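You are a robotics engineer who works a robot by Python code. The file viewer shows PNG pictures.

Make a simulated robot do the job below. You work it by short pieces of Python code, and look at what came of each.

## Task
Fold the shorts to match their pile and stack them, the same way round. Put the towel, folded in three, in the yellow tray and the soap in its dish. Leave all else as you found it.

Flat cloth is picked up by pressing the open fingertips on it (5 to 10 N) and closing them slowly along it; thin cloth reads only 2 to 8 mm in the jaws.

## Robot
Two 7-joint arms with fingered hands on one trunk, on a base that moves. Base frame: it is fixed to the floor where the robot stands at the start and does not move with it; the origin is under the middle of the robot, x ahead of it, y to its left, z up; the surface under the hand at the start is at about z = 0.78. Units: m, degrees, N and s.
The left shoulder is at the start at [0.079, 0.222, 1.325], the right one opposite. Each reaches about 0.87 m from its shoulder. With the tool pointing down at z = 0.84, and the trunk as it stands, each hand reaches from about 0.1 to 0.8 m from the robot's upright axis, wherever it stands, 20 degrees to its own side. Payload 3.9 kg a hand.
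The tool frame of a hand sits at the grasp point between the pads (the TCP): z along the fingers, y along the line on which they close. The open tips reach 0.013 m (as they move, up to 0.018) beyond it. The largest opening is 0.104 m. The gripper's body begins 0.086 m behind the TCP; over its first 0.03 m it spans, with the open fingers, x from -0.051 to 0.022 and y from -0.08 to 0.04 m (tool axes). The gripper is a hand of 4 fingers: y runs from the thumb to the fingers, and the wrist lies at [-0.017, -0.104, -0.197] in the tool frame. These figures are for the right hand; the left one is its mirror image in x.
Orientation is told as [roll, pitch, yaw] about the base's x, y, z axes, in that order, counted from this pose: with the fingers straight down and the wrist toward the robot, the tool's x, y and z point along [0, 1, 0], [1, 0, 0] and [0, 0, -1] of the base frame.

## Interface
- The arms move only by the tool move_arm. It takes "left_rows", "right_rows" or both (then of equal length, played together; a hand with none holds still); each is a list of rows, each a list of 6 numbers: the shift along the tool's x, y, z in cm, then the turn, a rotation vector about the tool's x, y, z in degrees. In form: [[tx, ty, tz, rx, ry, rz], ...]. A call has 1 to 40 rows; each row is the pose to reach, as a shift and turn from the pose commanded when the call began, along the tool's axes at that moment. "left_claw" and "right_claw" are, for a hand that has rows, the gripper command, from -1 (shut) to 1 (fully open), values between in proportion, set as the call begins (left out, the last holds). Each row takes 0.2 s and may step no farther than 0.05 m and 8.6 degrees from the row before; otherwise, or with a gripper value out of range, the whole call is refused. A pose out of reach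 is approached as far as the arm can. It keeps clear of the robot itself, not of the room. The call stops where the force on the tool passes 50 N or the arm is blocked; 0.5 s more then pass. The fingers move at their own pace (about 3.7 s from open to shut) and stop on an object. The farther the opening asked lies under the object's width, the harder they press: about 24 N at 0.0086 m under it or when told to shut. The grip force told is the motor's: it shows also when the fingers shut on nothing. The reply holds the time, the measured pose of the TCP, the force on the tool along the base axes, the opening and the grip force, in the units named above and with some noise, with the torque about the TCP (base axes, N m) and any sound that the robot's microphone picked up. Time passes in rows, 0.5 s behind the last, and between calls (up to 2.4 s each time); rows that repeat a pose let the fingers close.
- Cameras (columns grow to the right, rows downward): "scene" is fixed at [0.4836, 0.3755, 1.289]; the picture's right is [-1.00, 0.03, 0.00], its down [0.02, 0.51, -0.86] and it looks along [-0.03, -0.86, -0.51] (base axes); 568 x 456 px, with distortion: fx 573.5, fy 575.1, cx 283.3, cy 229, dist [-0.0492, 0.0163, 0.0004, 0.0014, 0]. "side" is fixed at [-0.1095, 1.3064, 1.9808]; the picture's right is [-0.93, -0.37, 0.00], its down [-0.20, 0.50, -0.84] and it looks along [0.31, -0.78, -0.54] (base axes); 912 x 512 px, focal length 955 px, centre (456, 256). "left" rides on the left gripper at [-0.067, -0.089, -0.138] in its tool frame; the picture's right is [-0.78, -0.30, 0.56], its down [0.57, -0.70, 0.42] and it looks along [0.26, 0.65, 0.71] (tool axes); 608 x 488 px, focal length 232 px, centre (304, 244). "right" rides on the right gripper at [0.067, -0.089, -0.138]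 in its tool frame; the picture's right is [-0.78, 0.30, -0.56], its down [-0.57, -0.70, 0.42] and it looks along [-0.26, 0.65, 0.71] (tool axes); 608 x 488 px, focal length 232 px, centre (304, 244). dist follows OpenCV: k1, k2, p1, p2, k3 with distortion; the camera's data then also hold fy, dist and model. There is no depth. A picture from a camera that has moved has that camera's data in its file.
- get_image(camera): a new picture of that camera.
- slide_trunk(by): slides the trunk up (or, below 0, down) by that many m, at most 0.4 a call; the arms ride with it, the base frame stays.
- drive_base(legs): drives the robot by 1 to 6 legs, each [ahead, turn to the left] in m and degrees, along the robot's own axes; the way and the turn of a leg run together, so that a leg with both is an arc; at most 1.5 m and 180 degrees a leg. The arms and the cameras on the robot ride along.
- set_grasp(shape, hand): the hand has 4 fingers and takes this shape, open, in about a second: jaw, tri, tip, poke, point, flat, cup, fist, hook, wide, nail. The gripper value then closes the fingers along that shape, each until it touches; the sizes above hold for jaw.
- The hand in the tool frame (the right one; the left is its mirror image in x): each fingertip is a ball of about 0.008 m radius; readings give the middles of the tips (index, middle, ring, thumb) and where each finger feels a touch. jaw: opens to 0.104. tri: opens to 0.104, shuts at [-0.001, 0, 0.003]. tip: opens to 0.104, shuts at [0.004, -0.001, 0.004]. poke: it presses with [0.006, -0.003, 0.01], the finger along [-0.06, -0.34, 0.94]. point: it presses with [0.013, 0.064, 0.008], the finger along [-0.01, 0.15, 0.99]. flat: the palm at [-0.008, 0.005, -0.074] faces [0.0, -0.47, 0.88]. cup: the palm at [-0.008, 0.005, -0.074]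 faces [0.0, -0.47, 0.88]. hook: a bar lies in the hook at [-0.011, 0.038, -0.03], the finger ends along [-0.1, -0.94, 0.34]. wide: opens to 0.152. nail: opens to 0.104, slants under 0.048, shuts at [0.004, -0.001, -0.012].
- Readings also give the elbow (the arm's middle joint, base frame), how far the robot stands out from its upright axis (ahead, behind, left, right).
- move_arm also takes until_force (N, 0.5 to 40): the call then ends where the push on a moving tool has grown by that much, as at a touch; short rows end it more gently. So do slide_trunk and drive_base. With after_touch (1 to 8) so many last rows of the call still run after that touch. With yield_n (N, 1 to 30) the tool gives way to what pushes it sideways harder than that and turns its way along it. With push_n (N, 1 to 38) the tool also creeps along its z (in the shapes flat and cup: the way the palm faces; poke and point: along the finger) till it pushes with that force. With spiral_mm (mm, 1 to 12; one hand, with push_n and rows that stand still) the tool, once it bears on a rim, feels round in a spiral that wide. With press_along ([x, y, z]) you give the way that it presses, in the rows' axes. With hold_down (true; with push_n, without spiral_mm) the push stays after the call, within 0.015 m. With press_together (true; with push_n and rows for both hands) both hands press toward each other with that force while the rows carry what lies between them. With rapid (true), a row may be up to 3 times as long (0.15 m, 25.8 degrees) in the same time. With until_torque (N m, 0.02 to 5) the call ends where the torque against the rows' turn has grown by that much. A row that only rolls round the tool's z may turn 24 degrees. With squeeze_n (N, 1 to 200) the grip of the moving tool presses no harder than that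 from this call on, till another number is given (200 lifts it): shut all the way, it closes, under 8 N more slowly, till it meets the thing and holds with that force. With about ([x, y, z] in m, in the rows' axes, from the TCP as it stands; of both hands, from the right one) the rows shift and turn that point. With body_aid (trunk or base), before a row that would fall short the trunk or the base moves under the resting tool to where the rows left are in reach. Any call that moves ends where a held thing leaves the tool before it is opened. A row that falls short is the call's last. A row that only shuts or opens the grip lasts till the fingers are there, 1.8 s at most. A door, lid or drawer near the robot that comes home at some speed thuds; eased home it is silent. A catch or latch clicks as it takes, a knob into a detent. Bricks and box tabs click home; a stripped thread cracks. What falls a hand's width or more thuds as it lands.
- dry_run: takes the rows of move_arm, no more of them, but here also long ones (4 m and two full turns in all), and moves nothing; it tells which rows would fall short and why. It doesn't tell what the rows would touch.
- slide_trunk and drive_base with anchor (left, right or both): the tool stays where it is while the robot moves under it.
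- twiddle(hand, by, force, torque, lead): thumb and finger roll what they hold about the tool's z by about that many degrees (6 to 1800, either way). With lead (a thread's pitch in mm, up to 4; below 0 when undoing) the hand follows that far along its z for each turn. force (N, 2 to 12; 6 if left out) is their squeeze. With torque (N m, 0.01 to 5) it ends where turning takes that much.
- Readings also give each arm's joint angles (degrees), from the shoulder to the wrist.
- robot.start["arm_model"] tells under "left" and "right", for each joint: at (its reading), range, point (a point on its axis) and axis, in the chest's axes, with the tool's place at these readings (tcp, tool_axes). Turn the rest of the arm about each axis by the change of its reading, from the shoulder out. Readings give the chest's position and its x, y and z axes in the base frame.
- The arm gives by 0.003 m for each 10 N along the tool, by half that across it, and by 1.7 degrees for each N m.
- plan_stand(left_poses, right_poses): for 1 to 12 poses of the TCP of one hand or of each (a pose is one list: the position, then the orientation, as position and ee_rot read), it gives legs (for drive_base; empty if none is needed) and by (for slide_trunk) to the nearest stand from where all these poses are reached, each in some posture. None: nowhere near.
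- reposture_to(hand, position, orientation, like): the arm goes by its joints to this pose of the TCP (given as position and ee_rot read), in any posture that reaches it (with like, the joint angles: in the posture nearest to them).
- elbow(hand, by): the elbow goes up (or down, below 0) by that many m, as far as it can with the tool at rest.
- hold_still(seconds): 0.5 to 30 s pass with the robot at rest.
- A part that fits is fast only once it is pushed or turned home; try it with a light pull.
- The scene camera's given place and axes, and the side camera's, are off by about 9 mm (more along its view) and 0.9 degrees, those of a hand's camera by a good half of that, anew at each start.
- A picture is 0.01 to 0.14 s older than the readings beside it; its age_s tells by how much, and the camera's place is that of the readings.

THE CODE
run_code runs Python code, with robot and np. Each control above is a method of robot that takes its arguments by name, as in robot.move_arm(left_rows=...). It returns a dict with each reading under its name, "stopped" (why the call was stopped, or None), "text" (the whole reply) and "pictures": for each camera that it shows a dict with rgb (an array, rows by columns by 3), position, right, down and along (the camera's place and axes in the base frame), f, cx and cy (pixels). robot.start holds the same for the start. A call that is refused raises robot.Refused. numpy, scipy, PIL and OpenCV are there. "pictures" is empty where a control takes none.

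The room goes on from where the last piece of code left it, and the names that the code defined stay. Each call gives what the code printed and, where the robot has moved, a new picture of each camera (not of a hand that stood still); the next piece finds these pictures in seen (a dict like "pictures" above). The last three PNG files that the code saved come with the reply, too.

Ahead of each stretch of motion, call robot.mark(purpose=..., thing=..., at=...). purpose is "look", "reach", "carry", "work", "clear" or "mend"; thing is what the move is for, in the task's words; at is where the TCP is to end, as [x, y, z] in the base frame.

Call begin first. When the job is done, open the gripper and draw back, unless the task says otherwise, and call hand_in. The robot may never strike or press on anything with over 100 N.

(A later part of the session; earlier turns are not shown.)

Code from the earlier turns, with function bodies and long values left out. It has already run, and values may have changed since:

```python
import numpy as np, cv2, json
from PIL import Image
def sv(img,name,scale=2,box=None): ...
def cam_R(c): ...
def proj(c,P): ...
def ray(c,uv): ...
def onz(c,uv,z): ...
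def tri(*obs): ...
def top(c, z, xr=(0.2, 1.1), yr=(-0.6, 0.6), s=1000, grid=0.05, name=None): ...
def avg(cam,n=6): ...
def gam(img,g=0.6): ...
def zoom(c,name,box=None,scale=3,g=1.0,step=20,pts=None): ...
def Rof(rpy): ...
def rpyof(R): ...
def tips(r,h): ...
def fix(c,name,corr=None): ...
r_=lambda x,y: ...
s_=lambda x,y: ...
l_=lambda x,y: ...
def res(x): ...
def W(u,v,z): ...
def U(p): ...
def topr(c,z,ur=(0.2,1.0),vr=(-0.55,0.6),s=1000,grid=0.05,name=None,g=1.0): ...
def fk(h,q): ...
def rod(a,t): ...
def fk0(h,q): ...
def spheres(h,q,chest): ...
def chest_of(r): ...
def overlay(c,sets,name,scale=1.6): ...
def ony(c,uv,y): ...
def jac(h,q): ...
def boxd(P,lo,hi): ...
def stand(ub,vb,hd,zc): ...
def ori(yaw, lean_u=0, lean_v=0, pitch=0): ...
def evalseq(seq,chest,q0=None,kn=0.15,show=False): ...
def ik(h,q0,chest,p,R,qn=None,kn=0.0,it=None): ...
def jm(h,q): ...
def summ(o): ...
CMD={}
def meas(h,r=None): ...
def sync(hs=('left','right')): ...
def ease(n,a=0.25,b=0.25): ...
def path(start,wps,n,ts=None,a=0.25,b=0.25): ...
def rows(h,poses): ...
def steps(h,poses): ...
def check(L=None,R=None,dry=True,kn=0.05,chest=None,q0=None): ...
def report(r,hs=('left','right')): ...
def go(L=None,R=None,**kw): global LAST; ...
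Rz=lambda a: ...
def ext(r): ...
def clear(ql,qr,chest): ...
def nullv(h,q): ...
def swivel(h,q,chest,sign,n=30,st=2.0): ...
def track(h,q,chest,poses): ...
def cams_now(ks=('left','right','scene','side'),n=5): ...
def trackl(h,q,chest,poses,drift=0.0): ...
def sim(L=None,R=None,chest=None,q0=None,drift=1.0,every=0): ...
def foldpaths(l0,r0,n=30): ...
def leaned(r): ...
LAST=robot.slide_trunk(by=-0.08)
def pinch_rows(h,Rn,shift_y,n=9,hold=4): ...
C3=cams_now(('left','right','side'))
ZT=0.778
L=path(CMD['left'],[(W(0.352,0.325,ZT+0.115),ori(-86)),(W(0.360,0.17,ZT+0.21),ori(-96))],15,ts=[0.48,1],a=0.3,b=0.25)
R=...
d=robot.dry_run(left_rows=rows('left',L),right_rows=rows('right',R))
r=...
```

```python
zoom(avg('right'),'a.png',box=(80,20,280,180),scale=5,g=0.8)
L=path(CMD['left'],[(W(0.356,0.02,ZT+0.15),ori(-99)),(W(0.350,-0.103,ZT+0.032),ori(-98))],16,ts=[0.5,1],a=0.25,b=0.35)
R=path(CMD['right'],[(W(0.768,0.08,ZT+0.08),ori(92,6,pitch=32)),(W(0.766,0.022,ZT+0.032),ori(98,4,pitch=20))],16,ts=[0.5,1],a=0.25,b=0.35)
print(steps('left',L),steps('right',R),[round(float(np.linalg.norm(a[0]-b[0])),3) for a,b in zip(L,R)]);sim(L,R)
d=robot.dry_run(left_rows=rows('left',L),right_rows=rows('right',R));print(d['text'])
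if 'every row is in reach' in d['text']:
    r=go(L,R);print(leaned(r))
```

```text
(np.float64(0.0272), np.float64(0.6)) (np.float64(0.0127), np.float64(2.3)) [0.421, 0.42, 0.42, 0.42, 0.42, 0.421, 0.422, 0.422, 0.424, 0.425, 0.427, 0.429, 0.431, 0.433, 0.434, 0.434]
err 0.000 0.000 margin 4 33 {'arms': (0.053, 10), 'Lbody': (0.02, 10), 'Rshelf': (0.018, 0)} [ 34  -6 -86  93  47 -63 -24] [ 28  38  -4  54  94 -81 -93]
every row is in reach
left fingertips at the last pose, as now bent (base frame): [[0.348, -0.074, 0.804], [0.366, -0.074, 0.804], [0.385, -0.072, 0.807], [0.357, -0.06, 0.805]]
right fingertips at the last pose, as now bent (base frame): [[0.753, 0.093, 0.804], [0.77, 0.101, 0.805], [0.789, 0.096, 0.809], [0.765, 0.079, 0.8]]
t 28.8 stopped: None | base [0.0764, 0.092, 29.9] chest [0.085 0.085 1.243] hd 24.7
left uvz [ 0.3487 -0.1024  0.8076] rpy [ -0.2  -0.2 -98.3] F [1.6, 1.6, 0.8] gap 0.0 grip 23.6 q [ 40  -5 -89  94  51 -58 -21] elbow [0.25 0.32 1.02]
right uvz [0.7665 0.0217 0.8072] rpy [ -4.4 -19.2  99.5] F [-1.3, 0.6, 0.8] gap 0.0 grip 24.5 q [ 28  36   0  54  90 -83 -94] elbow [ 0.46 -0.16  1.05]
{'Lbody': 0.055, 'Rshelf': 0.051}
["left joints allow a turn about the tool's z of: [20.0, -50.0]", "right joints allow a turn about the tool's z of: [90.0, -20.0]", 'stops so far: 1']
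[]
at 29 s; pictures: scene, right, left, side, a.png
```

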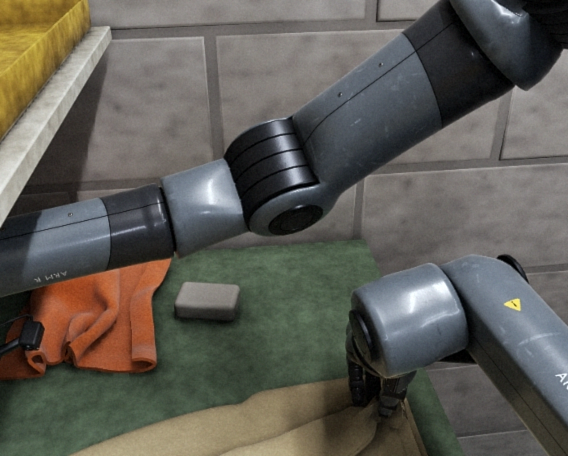

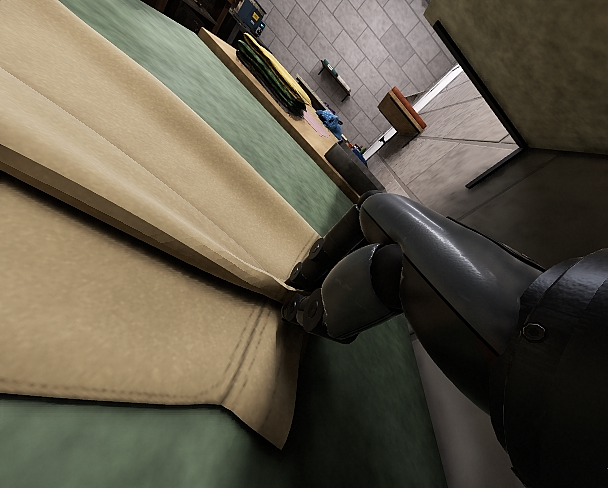

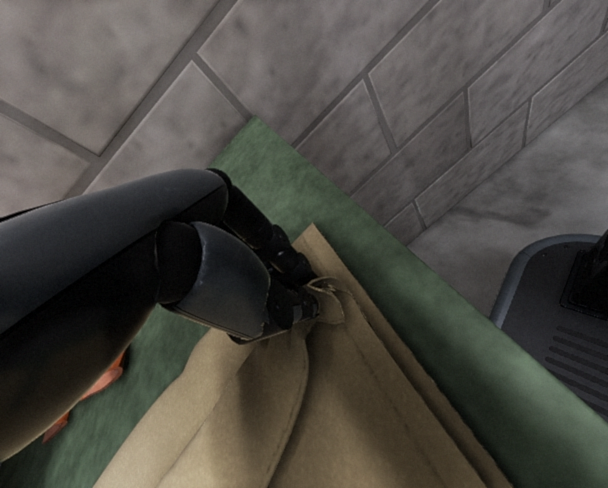

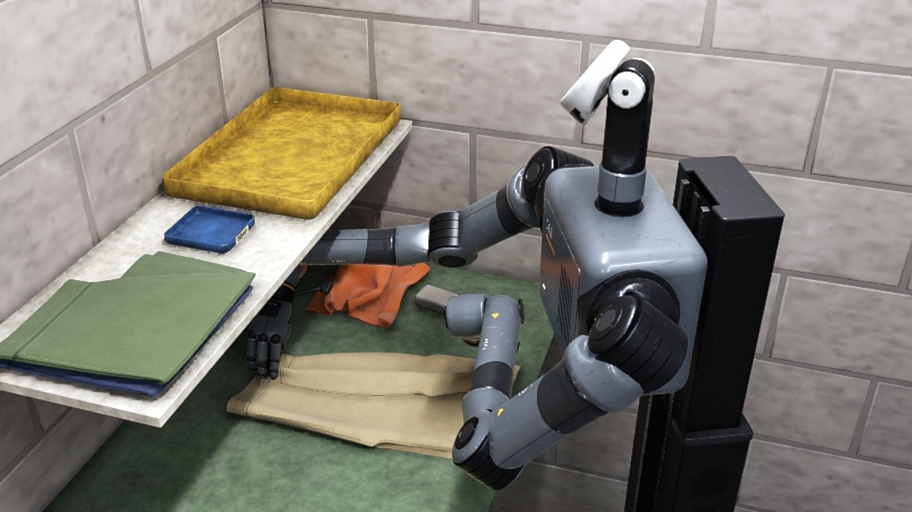

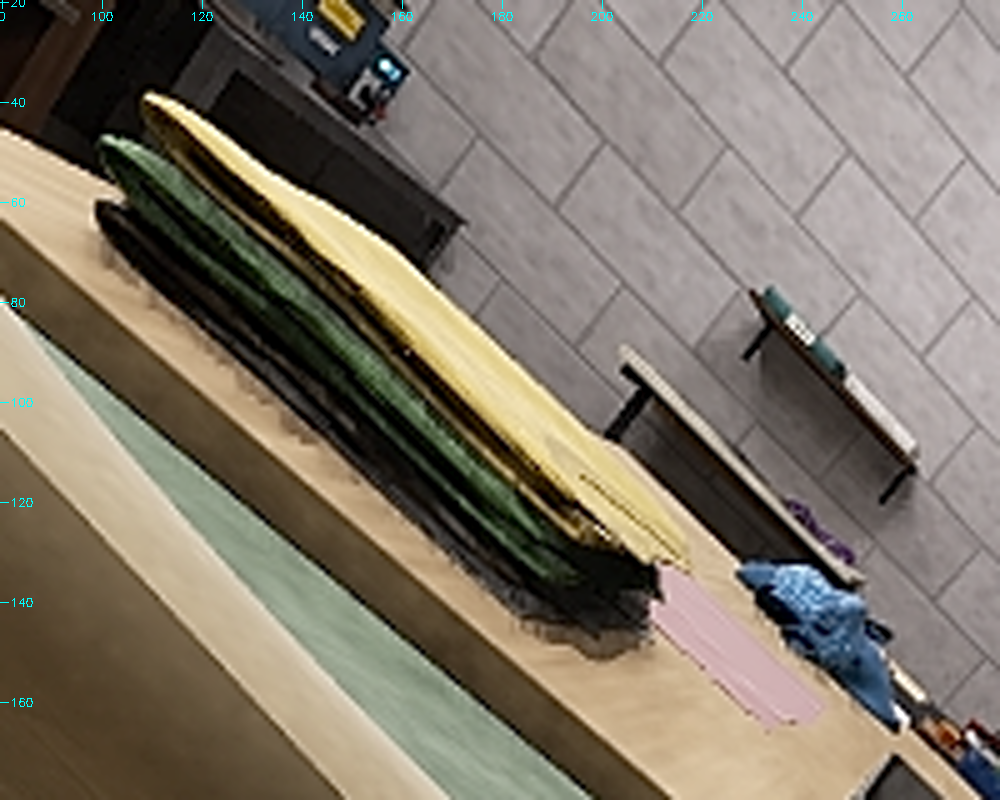

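```python
report(LAST)
C4=cams_now(('left','right','side','scene'))
topr(C4['side'],0.784,ur=(0.25,0.9),vr=(-0.3,0.3),s=1500,name='a.png')
zoom(C4['side'],'b.png',box=(210,320,540,480),scale=4)
topr(C4['left'],0.784,ur=(0.25,0.65),vr=(-0.3,0.1),s=2000,name='c.png',g=0.7)
```

```text
t 28.8 stopped: None | base [0.0764, 0.092, 29.9] chest [0.085 0.085 1.243] hd 24.7
left uvz [ 0.3487 -0.1024  0.8076] rpy [ -0.2  -0.2 -98.3] F [1.6, 1.6, 0.8] gap 0.0 grip 23.6 q [ 40  -5 -89  94  51 -58 -21] elbow [0.25 0.32 1.02]
right uvz [0.7665 0.0217 0.8072] rpy [ -4.4 -19.2  99.5] F [-1.3, 0.6, 0.8] gap 0.0 grip 24.5 q [ 28  36   0  54  90 -83 -94] elbow [ 0.46 -0.16  1.05]
{'Lbody': 0.055, 'Rshelf': 0.051}
["left joints allow a turn about the tool's z of: [20.0, -50.0]", "right joints allow a turn about the tool's z of: [90.0, -20.0]", 'stops so far: 1']
at 29 s; pictures: a.png, b.png, c.png
```

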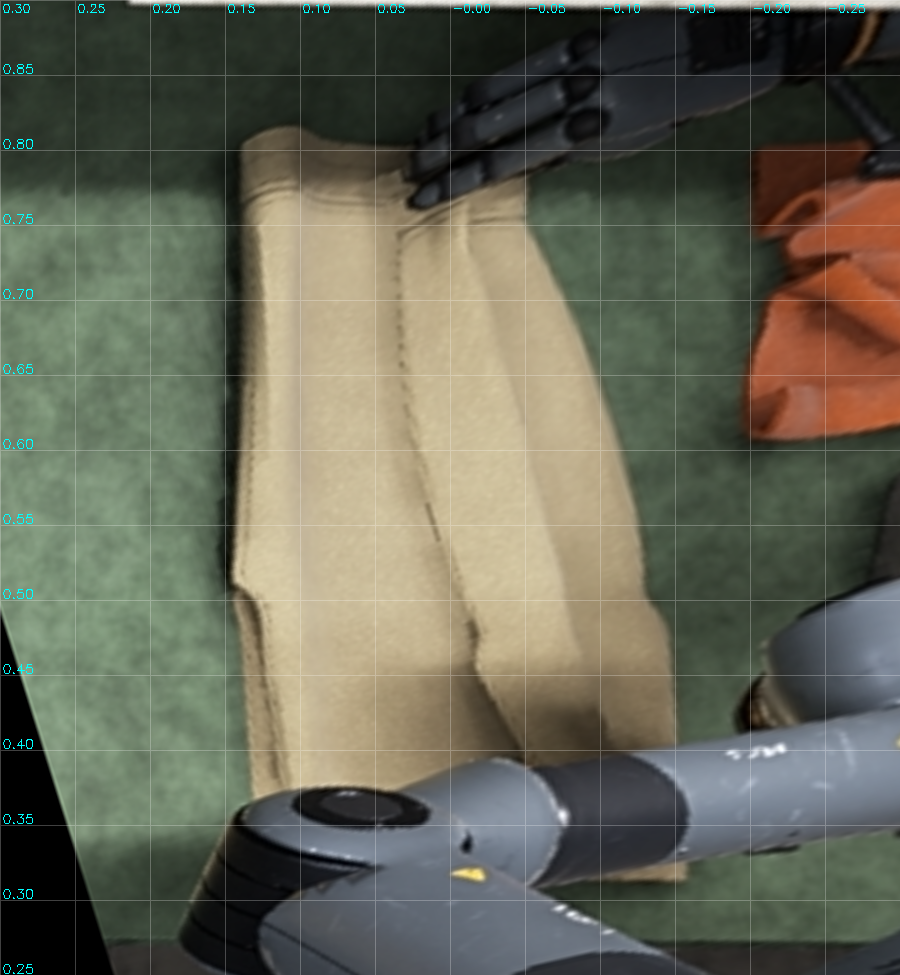

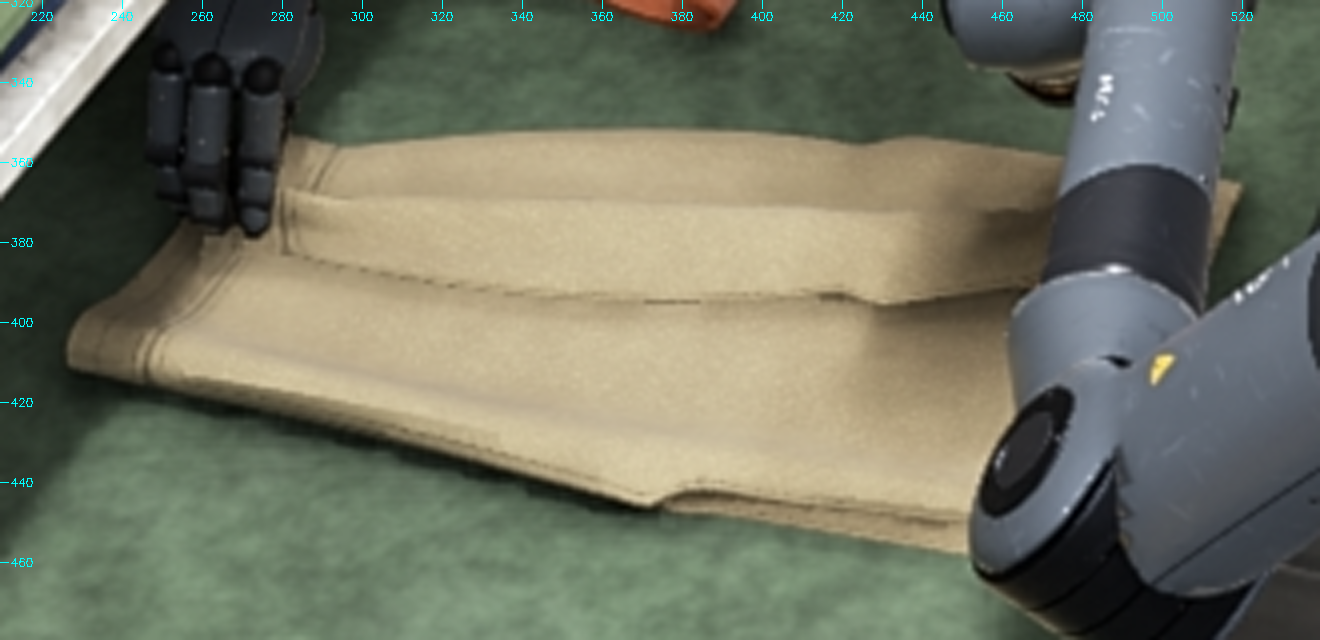

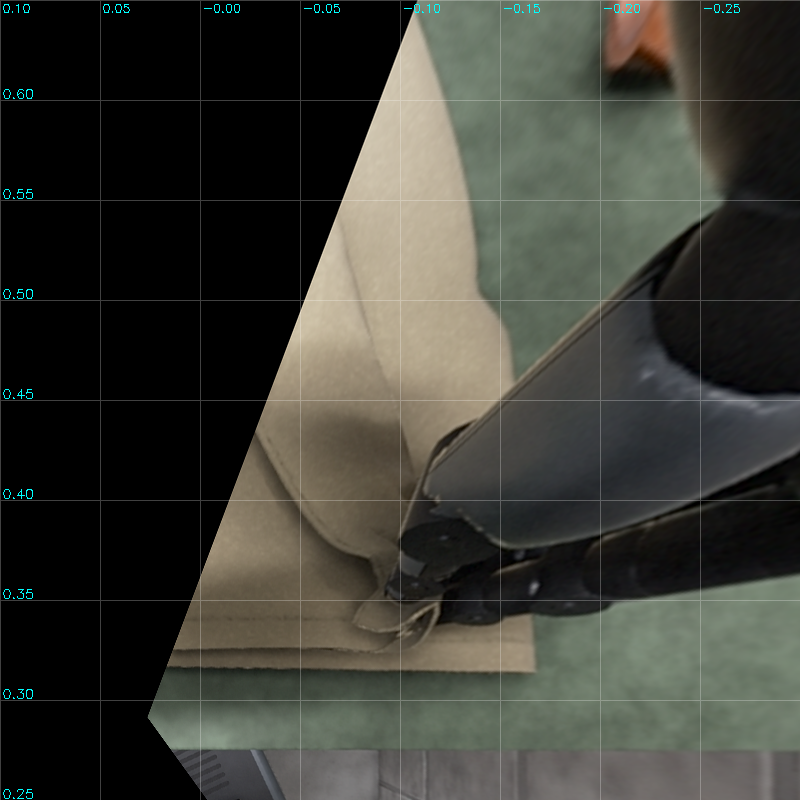

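```python
robot.mark(purpose='clear',thing='shorts',at=W(0.35,-0.103,0.81).tolist())
L=path(CMD['left'],[(W(0.350,-0.105,0.808),ori(-98))],10)
R=path(CMD['right'],[(W(0.766,0.020,0.809),ori(98,4,pitch=12))],10)
r=go(L,R,left_claw=0.15,right_claw=0.15)
```

```text
t 31.2 stopped: None | base [0.0764, 0.092, 29.9] chest [0.085 0.084 1.243] hd 24.7
left uvz [ 0.3482 -0.1045  0.8055] rpy [ -0.2  -0.3 -98.4] F [-0.1, 0.0, 0.1] gap 0.0589 grip 0.0 q [ 47  -5 -93  94  54 -52 -16] elbow [0.27 0.33 1.04]
right uvz [0.7667 0.0197 0.8061] rpy [ -4.2 -11.   98.8] F [0.2, 0.0, 0.4] gap 0.0607 grip 0.1 q [ 26  37  -3  62  83 -80 -86] elbow [ 0.45 -0.17  1.05]
{'Lbody': 0.058, 'Rshelf': 0.037}
["left joints allow a turn about the tool's z of: [30.0, -50.0]", "right joints allow a turn about the tool's z of: [80.0, -30.0]", 'stops so far: 1']
at 31 s; pictures: scene, right, left, side
```

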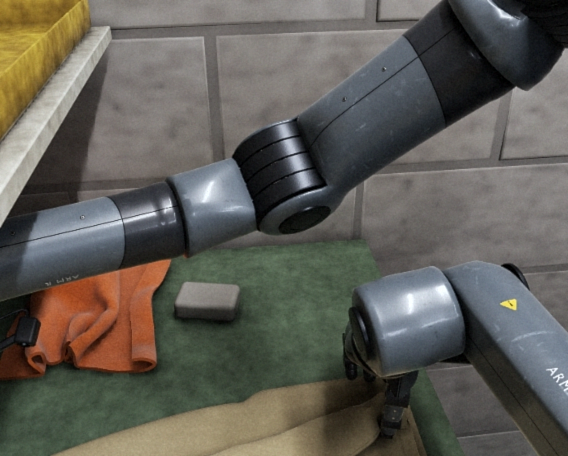

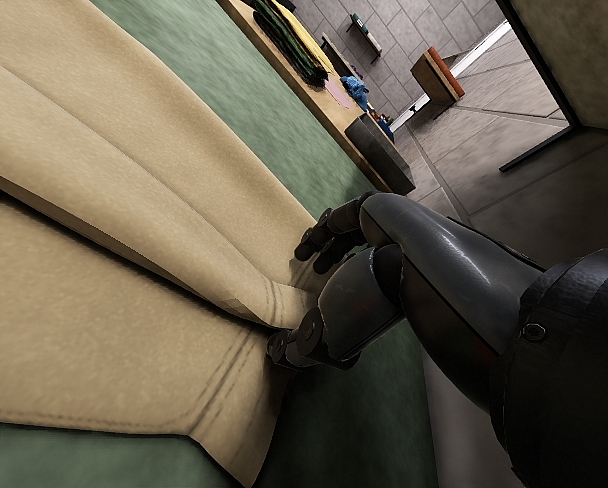

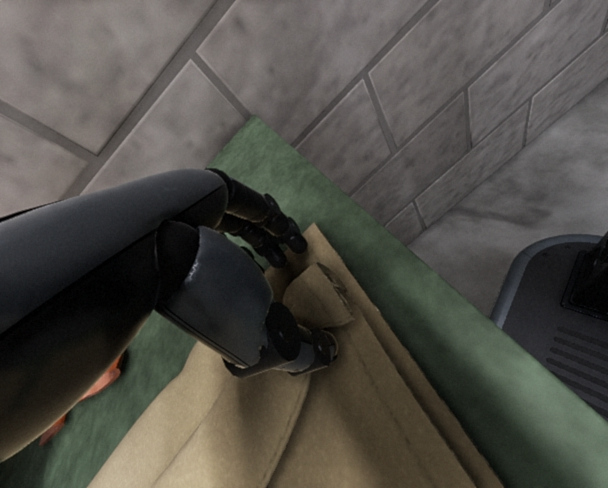

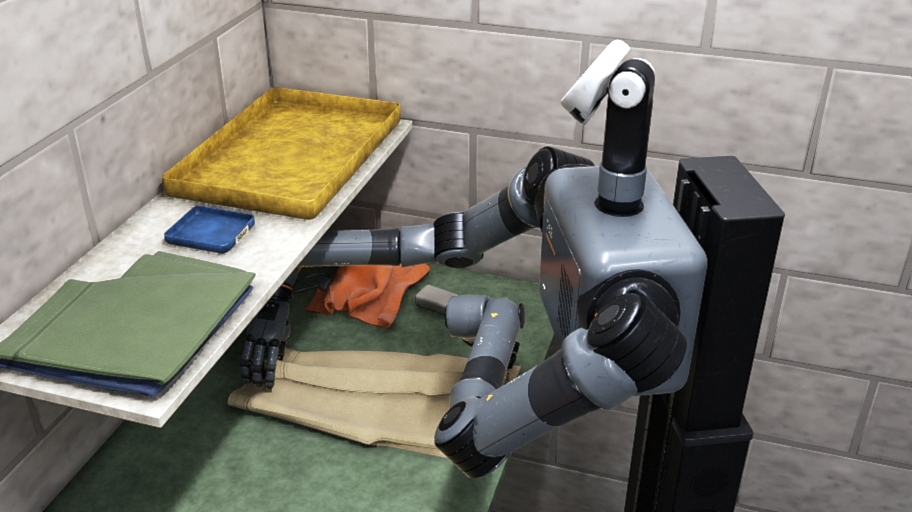

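```python
def at_tip(h,tipl,p,R): return (np.asarray(p)-R@np.asarray(tipl),R)
ftR=np.array(LAST['right_fingertips'])[:2].mean(0);ftL=np.array(LAST['left_fingertips'])[3]
print(U(tips(LAST,'left')).round(3),U(tips(LAST,'right')).round(3))
zs=0.7985
L=path(CMD['left'],[at_tip('left',ftL,W(0.385,-0.04,0.812),ori(-97,pitch=10)),at_tip('left',ftL,W(0.42,-0.030,zs+0.001),ori(-95,pitch=14)),at_tip('left',ftL,W(0.42,-0.055,zs),ori(-95,pitch=16)),at_tip('left',ftL,W(0.418,-0.13,zs),ori(-95,pitch=22)),at_tip('left',ftL,W(0.418,-0.15,zs+0.035),ori(-92,pitch=24))],24,ts=[0.15,0.3,0.43,0.83,1],a=0.12,b=0.12)
R=path(CMD['right'],[at_tip('right',ftR,W(0.735,0.06,0.814),ori(97,pitch=-2)),at_tip('right',ftR,W(0.695,0.05,zs+0.001),ori(97,pitch=-8)),at_tip('right',ftR,W(0.695,0.025,zs),ori(97,pitch=-8)),at_tip('right',ftR,W(0.697,-0.058,zs),ori(97,pitch=-8)),at_tip('right',ftR,W(0.695,-0.08,zs+0.03),ori(92,pitch=-2))],24,ts=[0.15,0.3,0.43,0.83,1],a=0.12,b=0.12)
print(steps('left',L),steps('right',R));sim(L,R,every=4)
print(robot.dry_run(left_rows=rows('left',L),right_rows=rows('right',R))['text'])
C5=cams_now(('side',))
topr(C5['side'],0.79,ur=(0.25,0.9),vr=(-0.3,0.3),s=1500,name='a.png')
```

```text
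[[ 0.333 -0.14   0.802]
 [ 0.353 -0.143  0.802]
 [ 0.374 -0.147  0.806]
 [ 0.354 -0.066  0.803]] [[ 0.751  0.055  0.809]
 [ 0.772  0.059  0.81 ]
 [ 0.794  0.061  0.815]
 [ 0.773 -0.019  0.795]]
(np.float64(0.0152), np.float64(3.2)) (np.float64(0.0165), np.float64(4.4))
0 [ 47  -4 -92  94  55 -52 -16] [ 25  37  -4  64  83 -80 -84] e 0.000 0.000 {'Rshelf': 0.032}
4 [ 46   5 -86  97  66 -45 -29] [ 21  40 -12  80  73 -80 -65] e 0.000 0.000 {'Rshelf': 0.014}
8 [ 46   3 -84  90  73 -41 -38] [ 14  44 -13  90  70 -79 -61] e 0.000 0.000 {'Rshelf': 0.023}
12 [ 46  -3 -84  85  75 -39 -40] [ 11  47 -11  89  74 -78 -64] e 0.000 0.000 {'Rshelf': 0.022}
16 [ 45  -8 -84  79  77 -37 -43] [  9  51  -9  88  78 -78 -69] e 0.000 0.000 {'Rshelf': 0.021}
20 [ 45 -12 -84  76  77 -35 -43] [  5  54  -6  88  83 -78 -71] e 0.000 0.000 {'Lbody': 0.045, 'Rshelf': 0.013}
err 0.000 0.000 margin 11 34 {'Lbody': (0.045, 20), 'Rshelf': (-0.002, 23)} [ 45 -11 -83  79  72 -34 -35] [  2  56  -1  89  88 -78 -70]
every row is in reach
left fingertips at the last pose, as now bent (base frame): [[0.421, -0.182, 0.861], [0.442, -0.181, 0.861], [0.464, -0.179, 0.865], [0.427, -0.111, 0.831]]
right fingertips at the last pose, as now bent (base frame): [[0.689, -0.019, 0.826], [0.71, -0.016, 0.826], [0.732, -0.013, 0.83], [0.708, -0.094, 0.83]]
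at 31 s; pictures: scene, side, a.png
```

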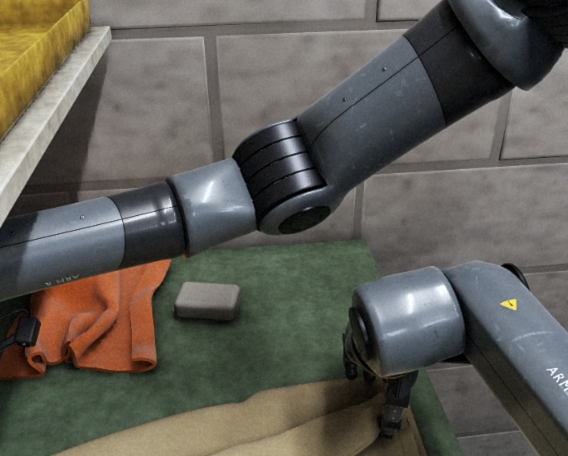

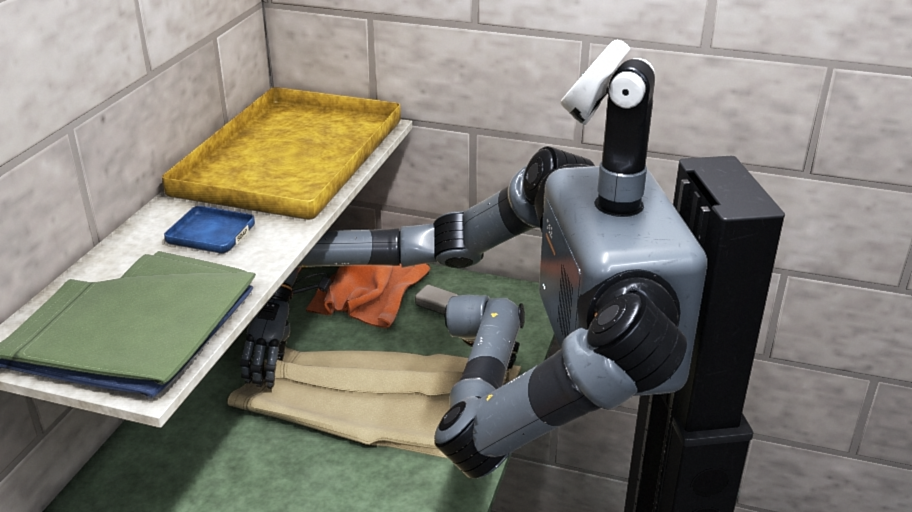

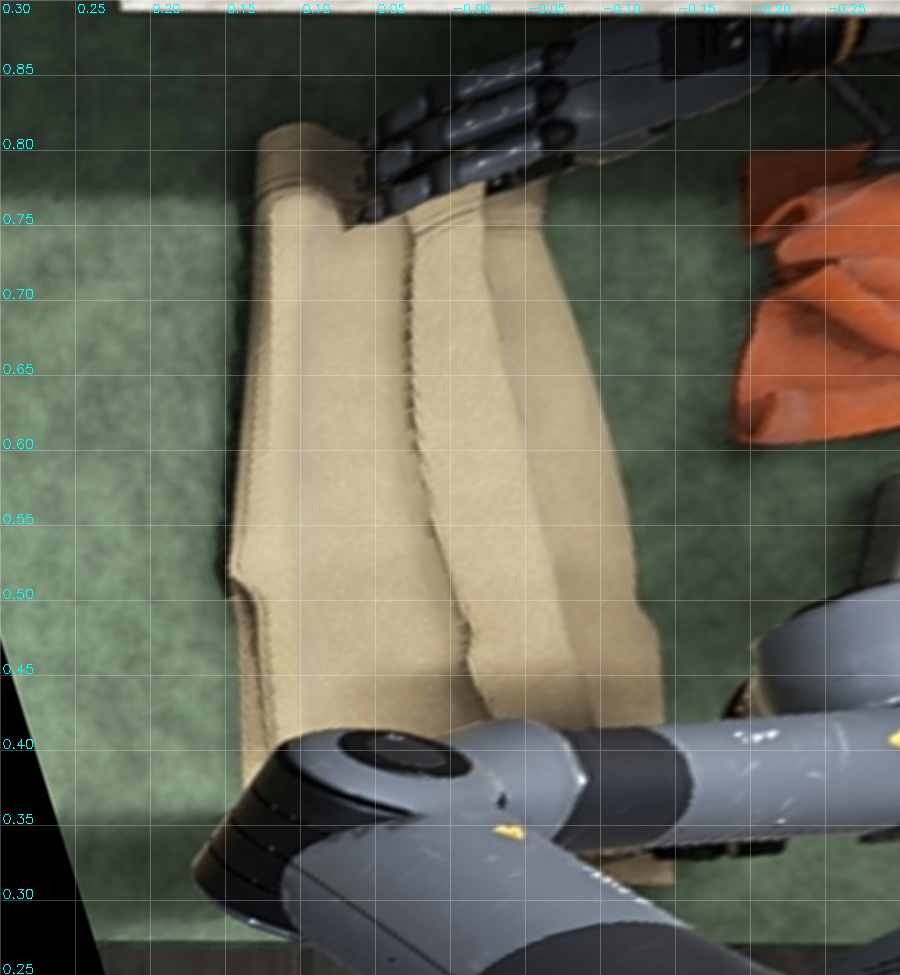

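```python
fR=np.array([0.011,0.046,0.0045])
R=path(CMD['right'],[at_tip('right',fR,W(0.73,0.062,0.812),ori(97,10,pitch=1)),at_tip('right',fR,W(0.69,0.048,zs+0.001),ori(97,14,pitch=-5)),at_tip('right',fR,W(0.69,0.02,zs),ori(97,14,pitch=-5)),at_tip('right',fR,W(0.692,-0.066,zs),ori(97,14,pitch=-5)),at_tip('right',fR,W(0.68,-0.085,zs+0.032),ori(88,18,pitch=2))],24,ts=[0.15,0.3,0.43,0.83,1],a=0.12,b=0.12)
L=path(CMD['left'],[at_tip('left',ftL,W(0.385,-0.03,0.812),ori(-97,pitch=10)),at_tip('left',ftL,W(0.42,-0.015,zs+0.001),ori(-95,pitch=14)),at_tip('left',ftL,W(0.42,-0.045,zs),ori(-95,pitch=16)),at_tip('left',ftL,W(0.418,-0.13,zs),ori(-95,pitch=22)),at_tip('left',ftL,W(0.418,-0.15,zs+0.035),ori(-92,pitch=24))],24,ts=[0.15,0.3,0.43,0.83,1],a=0.12,b=0.12)
print(steps('left',L),steps('right',R));q=sim(L,R)
d=robot.dry_run(left_rows=rows('left',L),right_rows=rows('right',R));print(d['text'])
if 'every row is in reach' in d['text'] and clear(q[0],q[1],chest_of(LAST))['Rshelf']>0.012:
    robot.mark(purpose='work',thing='shorts',at=L[-1][0].tolist())
    r=go(L,R,right_claw=0.45);print(leaned(r))
```

```text
(np.float64(0.0158), np.float64(3.2)) (np.float64(0.017), np.float64(4.0))
err 0.000 0.000 margin 11 35 {'Lbody': (0.045, 20), 'Rshelf': (0.014, 22)} [ 45 -11 -84  80  72 -34 -35] [-16  53  10 104  86 -60 -78]
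every row is in reach
left fingertips at the last pose, as now bent (base frame): [[0.421, -0.182, 0.861], [0.442, -0.181, 0.861], [0.464, -0.179, 0.865], [0.427, -0.111, 0.831]]
right fingertips at the last pose, as now bent (base frame): [[0.686, -0.033, 0.828], [0.706, -0.031, 0.835], [0.726, -0.03, 0.845], [0.7, -0.109, 0.829]]
t 36.5 stopped: None | base [0.0764, 0.092, 29.9] chest [0.085 0.084 1.243] hd 24.7
left uvz [ 0.4154 -0.1839  0.8489] rpy [ -0.2 -24.4 -92. ] F [-0.1, -0.4, -0.2] gap 0.0591 grip 0.3 q [ 54 -10 -89  80  79 -26 -32] elbow [0.3  0.3  1.07]
right uvz [ 0.6878 -0.1311  0.8332] rpy [-17.8  -2.5  88.4] F [0.2, 0.6, 0.2] gap 0.076 grip 0.1 q [-14  44  14 103  79 -67 -79] elbow [ 0.29 -0.29  1.04]
{'arms': 0.058, 'Rshelf': 0.016}
["left joints allow a turn about the tool's z of: [10.0, 0.0]", "right joints allow a turn about the tool's z of: [60.0, -160.0]", 'stops so far: 1']
[]
at 36 s; pictures: scene, right, left, side
```

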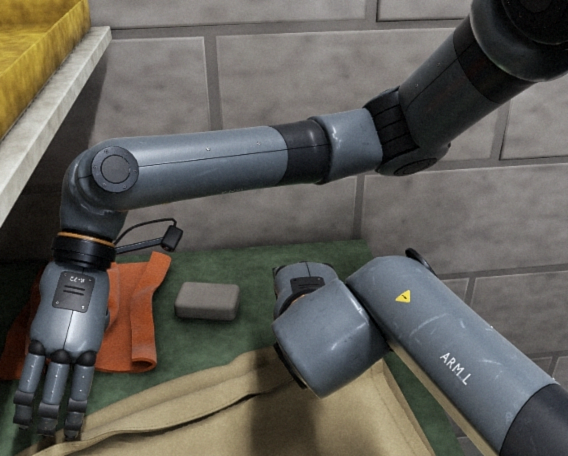

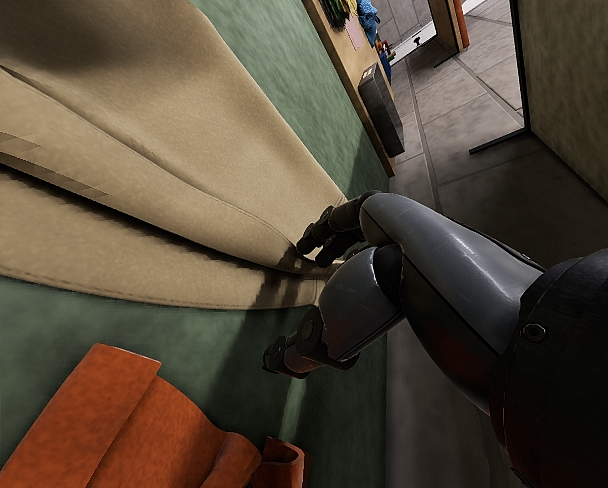

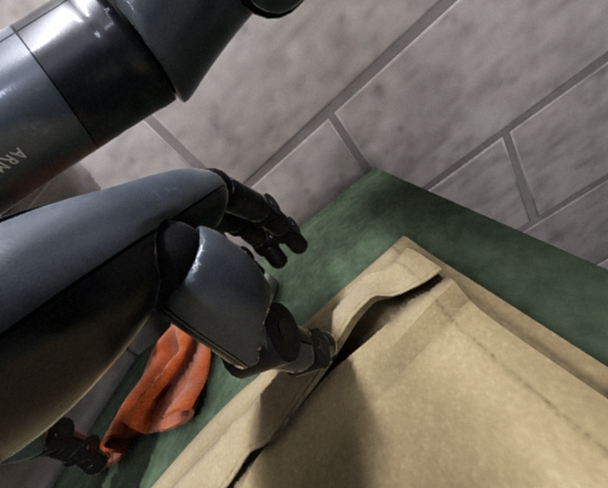

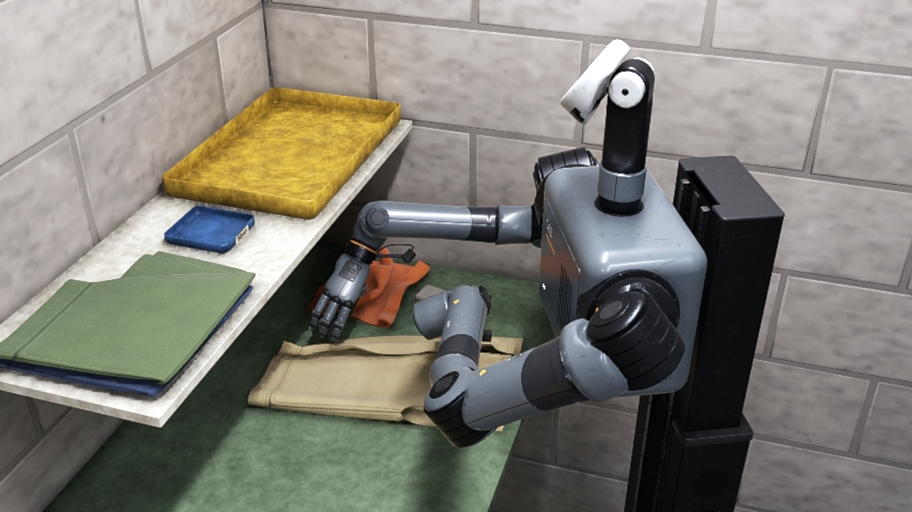

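```python
C6=cams_now()
a=topr(C6['side'],0.786,ur=(0.25,0.9),vr=(-0.32,0.2),s=1300);b=topr(C6['scene'],0.786,ur=(0.25,0.9),vr=(-0.32,0.2),s=1300)
Image.fromarray(np.hstack([a,b])).save('a.png')
a=topr(C6['left'],0.786,ur=(0.25,0.9),vr=(-0.32,0.2),s=1300);b=topr(C6['right'],0.786,ur=(0.25,0.9),vr=(-0.32,0.2),s=1300,g=0.8)
Image.fromarray(np.hstack([a,b])).save('b.png')
zoom(C6['left'],'c.png',box=(280,210,540,400),scale=5,g=0.8)
```

```text
at 37 s; pictures: a.png, b.png, c.png
```

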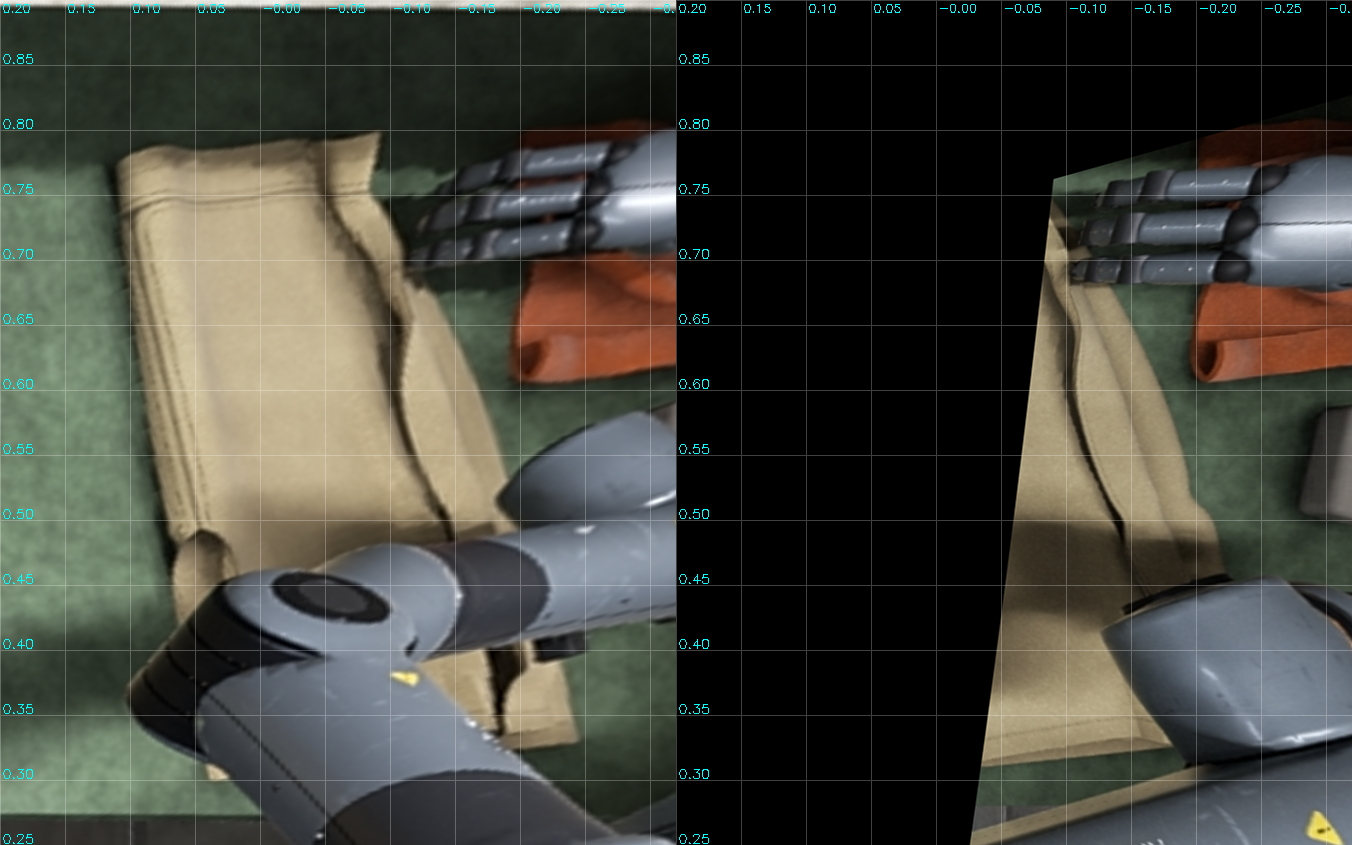

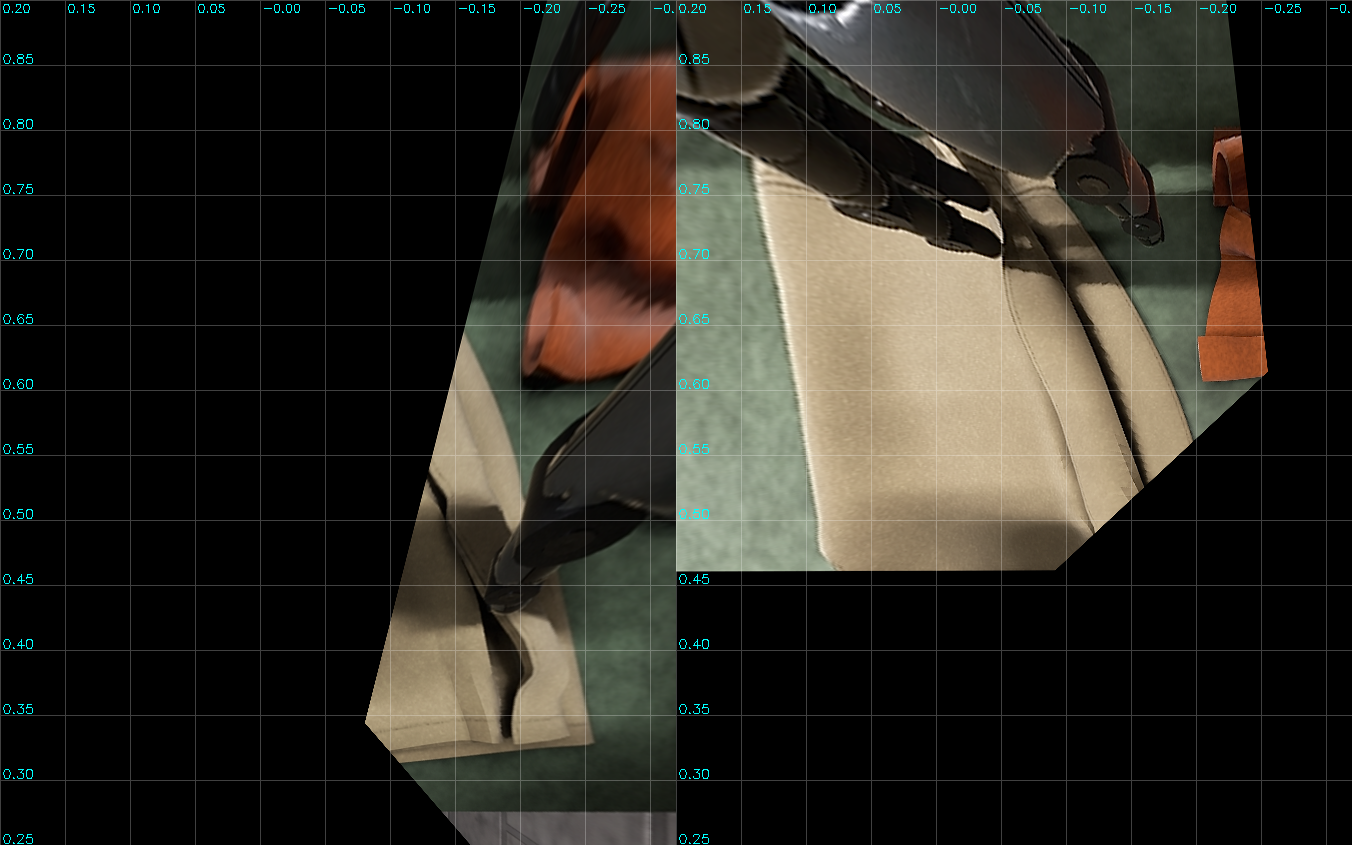

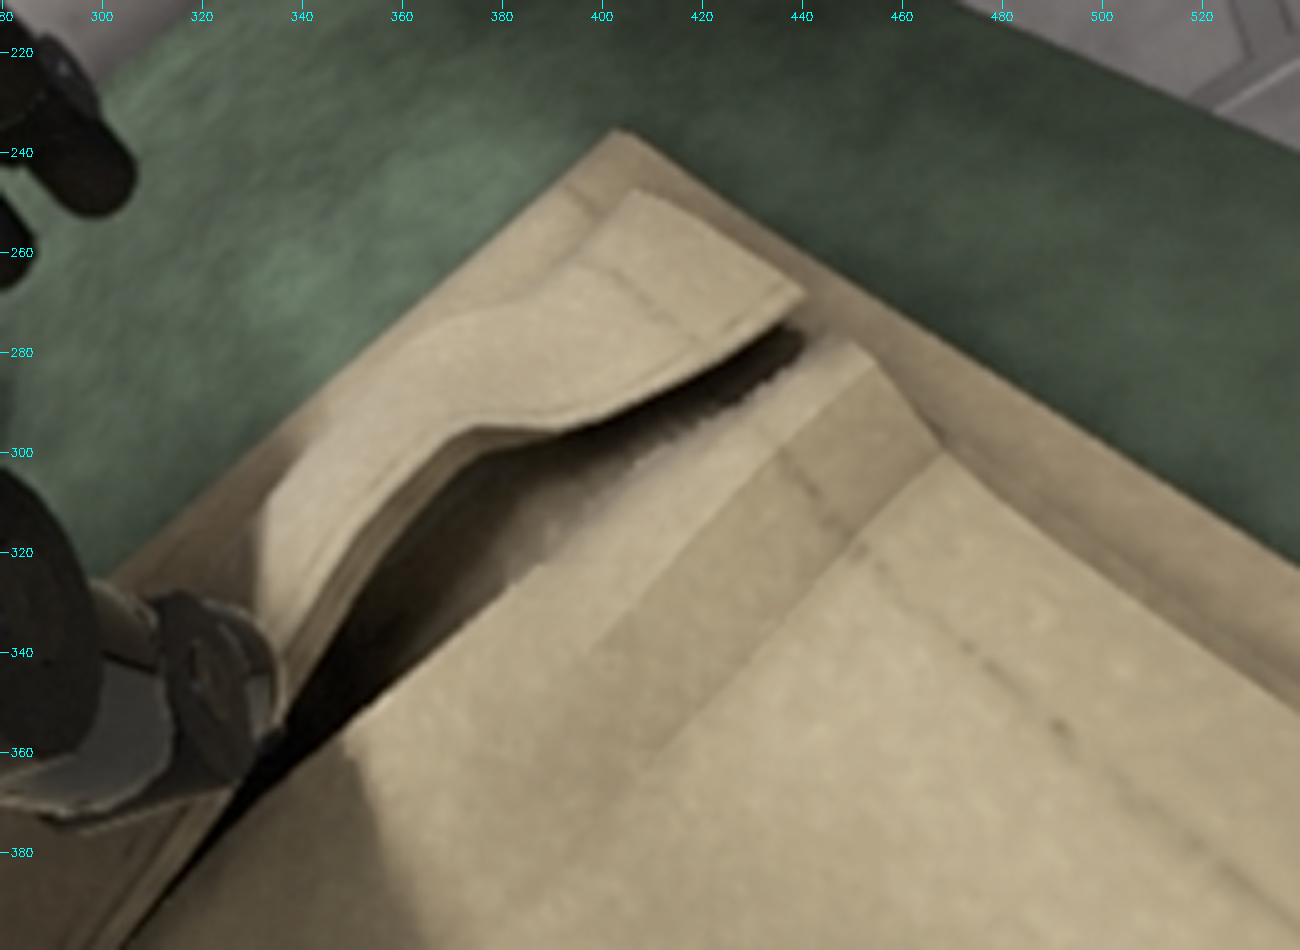

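```python
robot.mark(purpose='mend',thing='shorts',at=W(0.68,-0.1,0.79).tolist())
LAST=robot.set_grasp(shape='hook',hand='right');report(LAST,['right']);print(LAST['right_fingertips'],U(tips(LAST,'right')).round(3))
```

```text
t 38.4 stopped: None | base [0.0764, 0.092, 29.9] chest [0.085 0.084 1.243] hd 24.7
right uvz [ 0.6879 -0.1319  0.834 ] rpy [-17.8  -2.4  88.5] F [0.1, 0.4, 0.0] gap 0.04 grip 0.1 q [-14  44  14 103  79 -67 -79] elbow [ 0.29 -0.29  1.04]
{'arms': 0.058, 'Rshelf': 0.015}
['stops so far: 1']
[[0.0108, 0.0353, -0.0147], [-0.0111, 0.0412, -0.007], [-0.0326, 0.0334, -0.0146], [0.0499, 0.0495, -0.0422]] [[ 0.674 -0.097  0.846]
 [ 0.697 -0.091  0.846]
 [ 0.715 -0.1    0.859]
 [ 0.629 -0.082  0.861]]
at 38 s; pictures: scene, right, side
```

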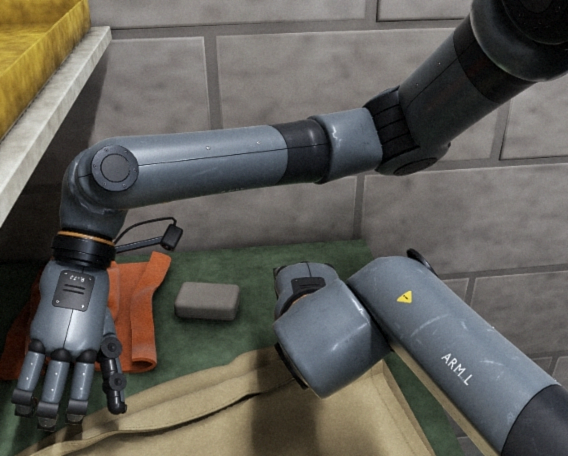

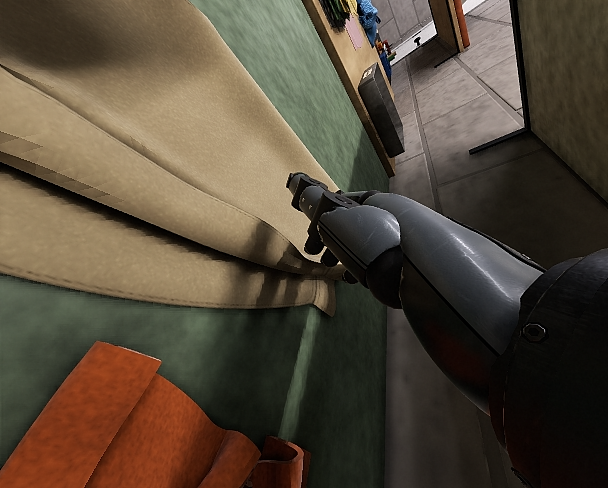

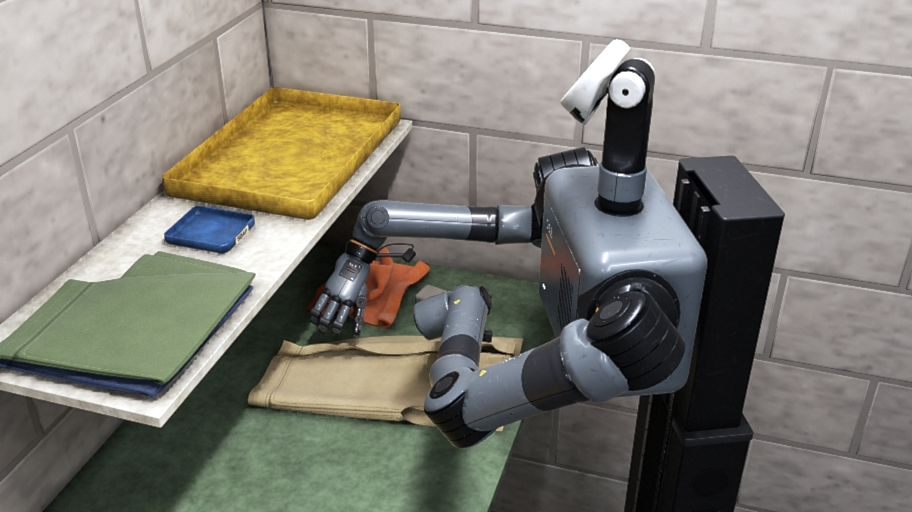

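```python
hk=np.array(LAST['right_fingertips'])[1]
Rr=ori(104,6,pitch=18)
L=path(CMD['left'],[(W(0.50,-0.03,0.85),ori(-60,pitch=10)),(W(0.635,0.048,0.818),ori(-15))],16)
R=path(CMD['right'],[at_tip('right',hk,W(0.655,-0.048,0.815),Rr)],16)
print(steps('left',L),steps('right',R));q=sim(L,R,every=3)
d=robot.dry_run(left_rows=rows('left',L),right_rows=rows('right',R));print(d['text'])
```

```text
(np.float64(0.033), np.float64(6.2)) (np.float64(0.0053), np.float64(2.0))
0 [ 55  -9 -90  81  76 -26 -27] [-14  45  14 103  80 -67 -80] e 0.000 0.000 {'Rshelf': 0.014}
3 [ 50   2 -88  93  49 -33  -1] [-13  46  13 100  85 -70 -83] e 0.000 0.000 {'Rshelf': 0.015}
6 [ 45   8 -82  96  33 -43  15] [-10  46  11  95  90 -73 -87] e 0.000 0.000 {'Rshelf': 0.023}
9 [ 42   6 -77  91  22 -51  28] [ -7  47   8  90  95 -77 -91] e 0.000 0.000 {'arms': 0.049, 'Rshelf': 0.035}
12 [ 43  -1 -73  78  16 -56  40] [ -3  47   6  85  99 -81 -95] e 0.000 0.000 {'arms': 0.042, 'Rshelf': 0.049}
15 [ 45  -7 -71  66  14 -57  47] [ -1  47   4  81 101 -83 -97] e 0.000 0.000 {}
err 0.000 0.000 margin 14 31 {'arms': (0.04, 11), 'Lbody': (0.056, 15), 'Rshelf': (0.014, 0)} [ 45  -7 -71  66  14 -57  47] [ -1  47   4  81 101 -83 -97]
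every row is in reach
left fingertips at the last pose, as now bent (base frame): [[0.661, 0.088, 0.81], [0.666, 0.109, 0.81], [0.67, 0.13, 0.814], [0.588, 0.111, 0.811]]
right fingertips at the last pose, as now bent (base frame): [[0.638, -0.004, 0.815], [0.656, 0.01, 0.812], [0.68, 0.009, 0.819], [0.596, -0.013, 0.842]]
at 38 s; pictures: scene, side
```

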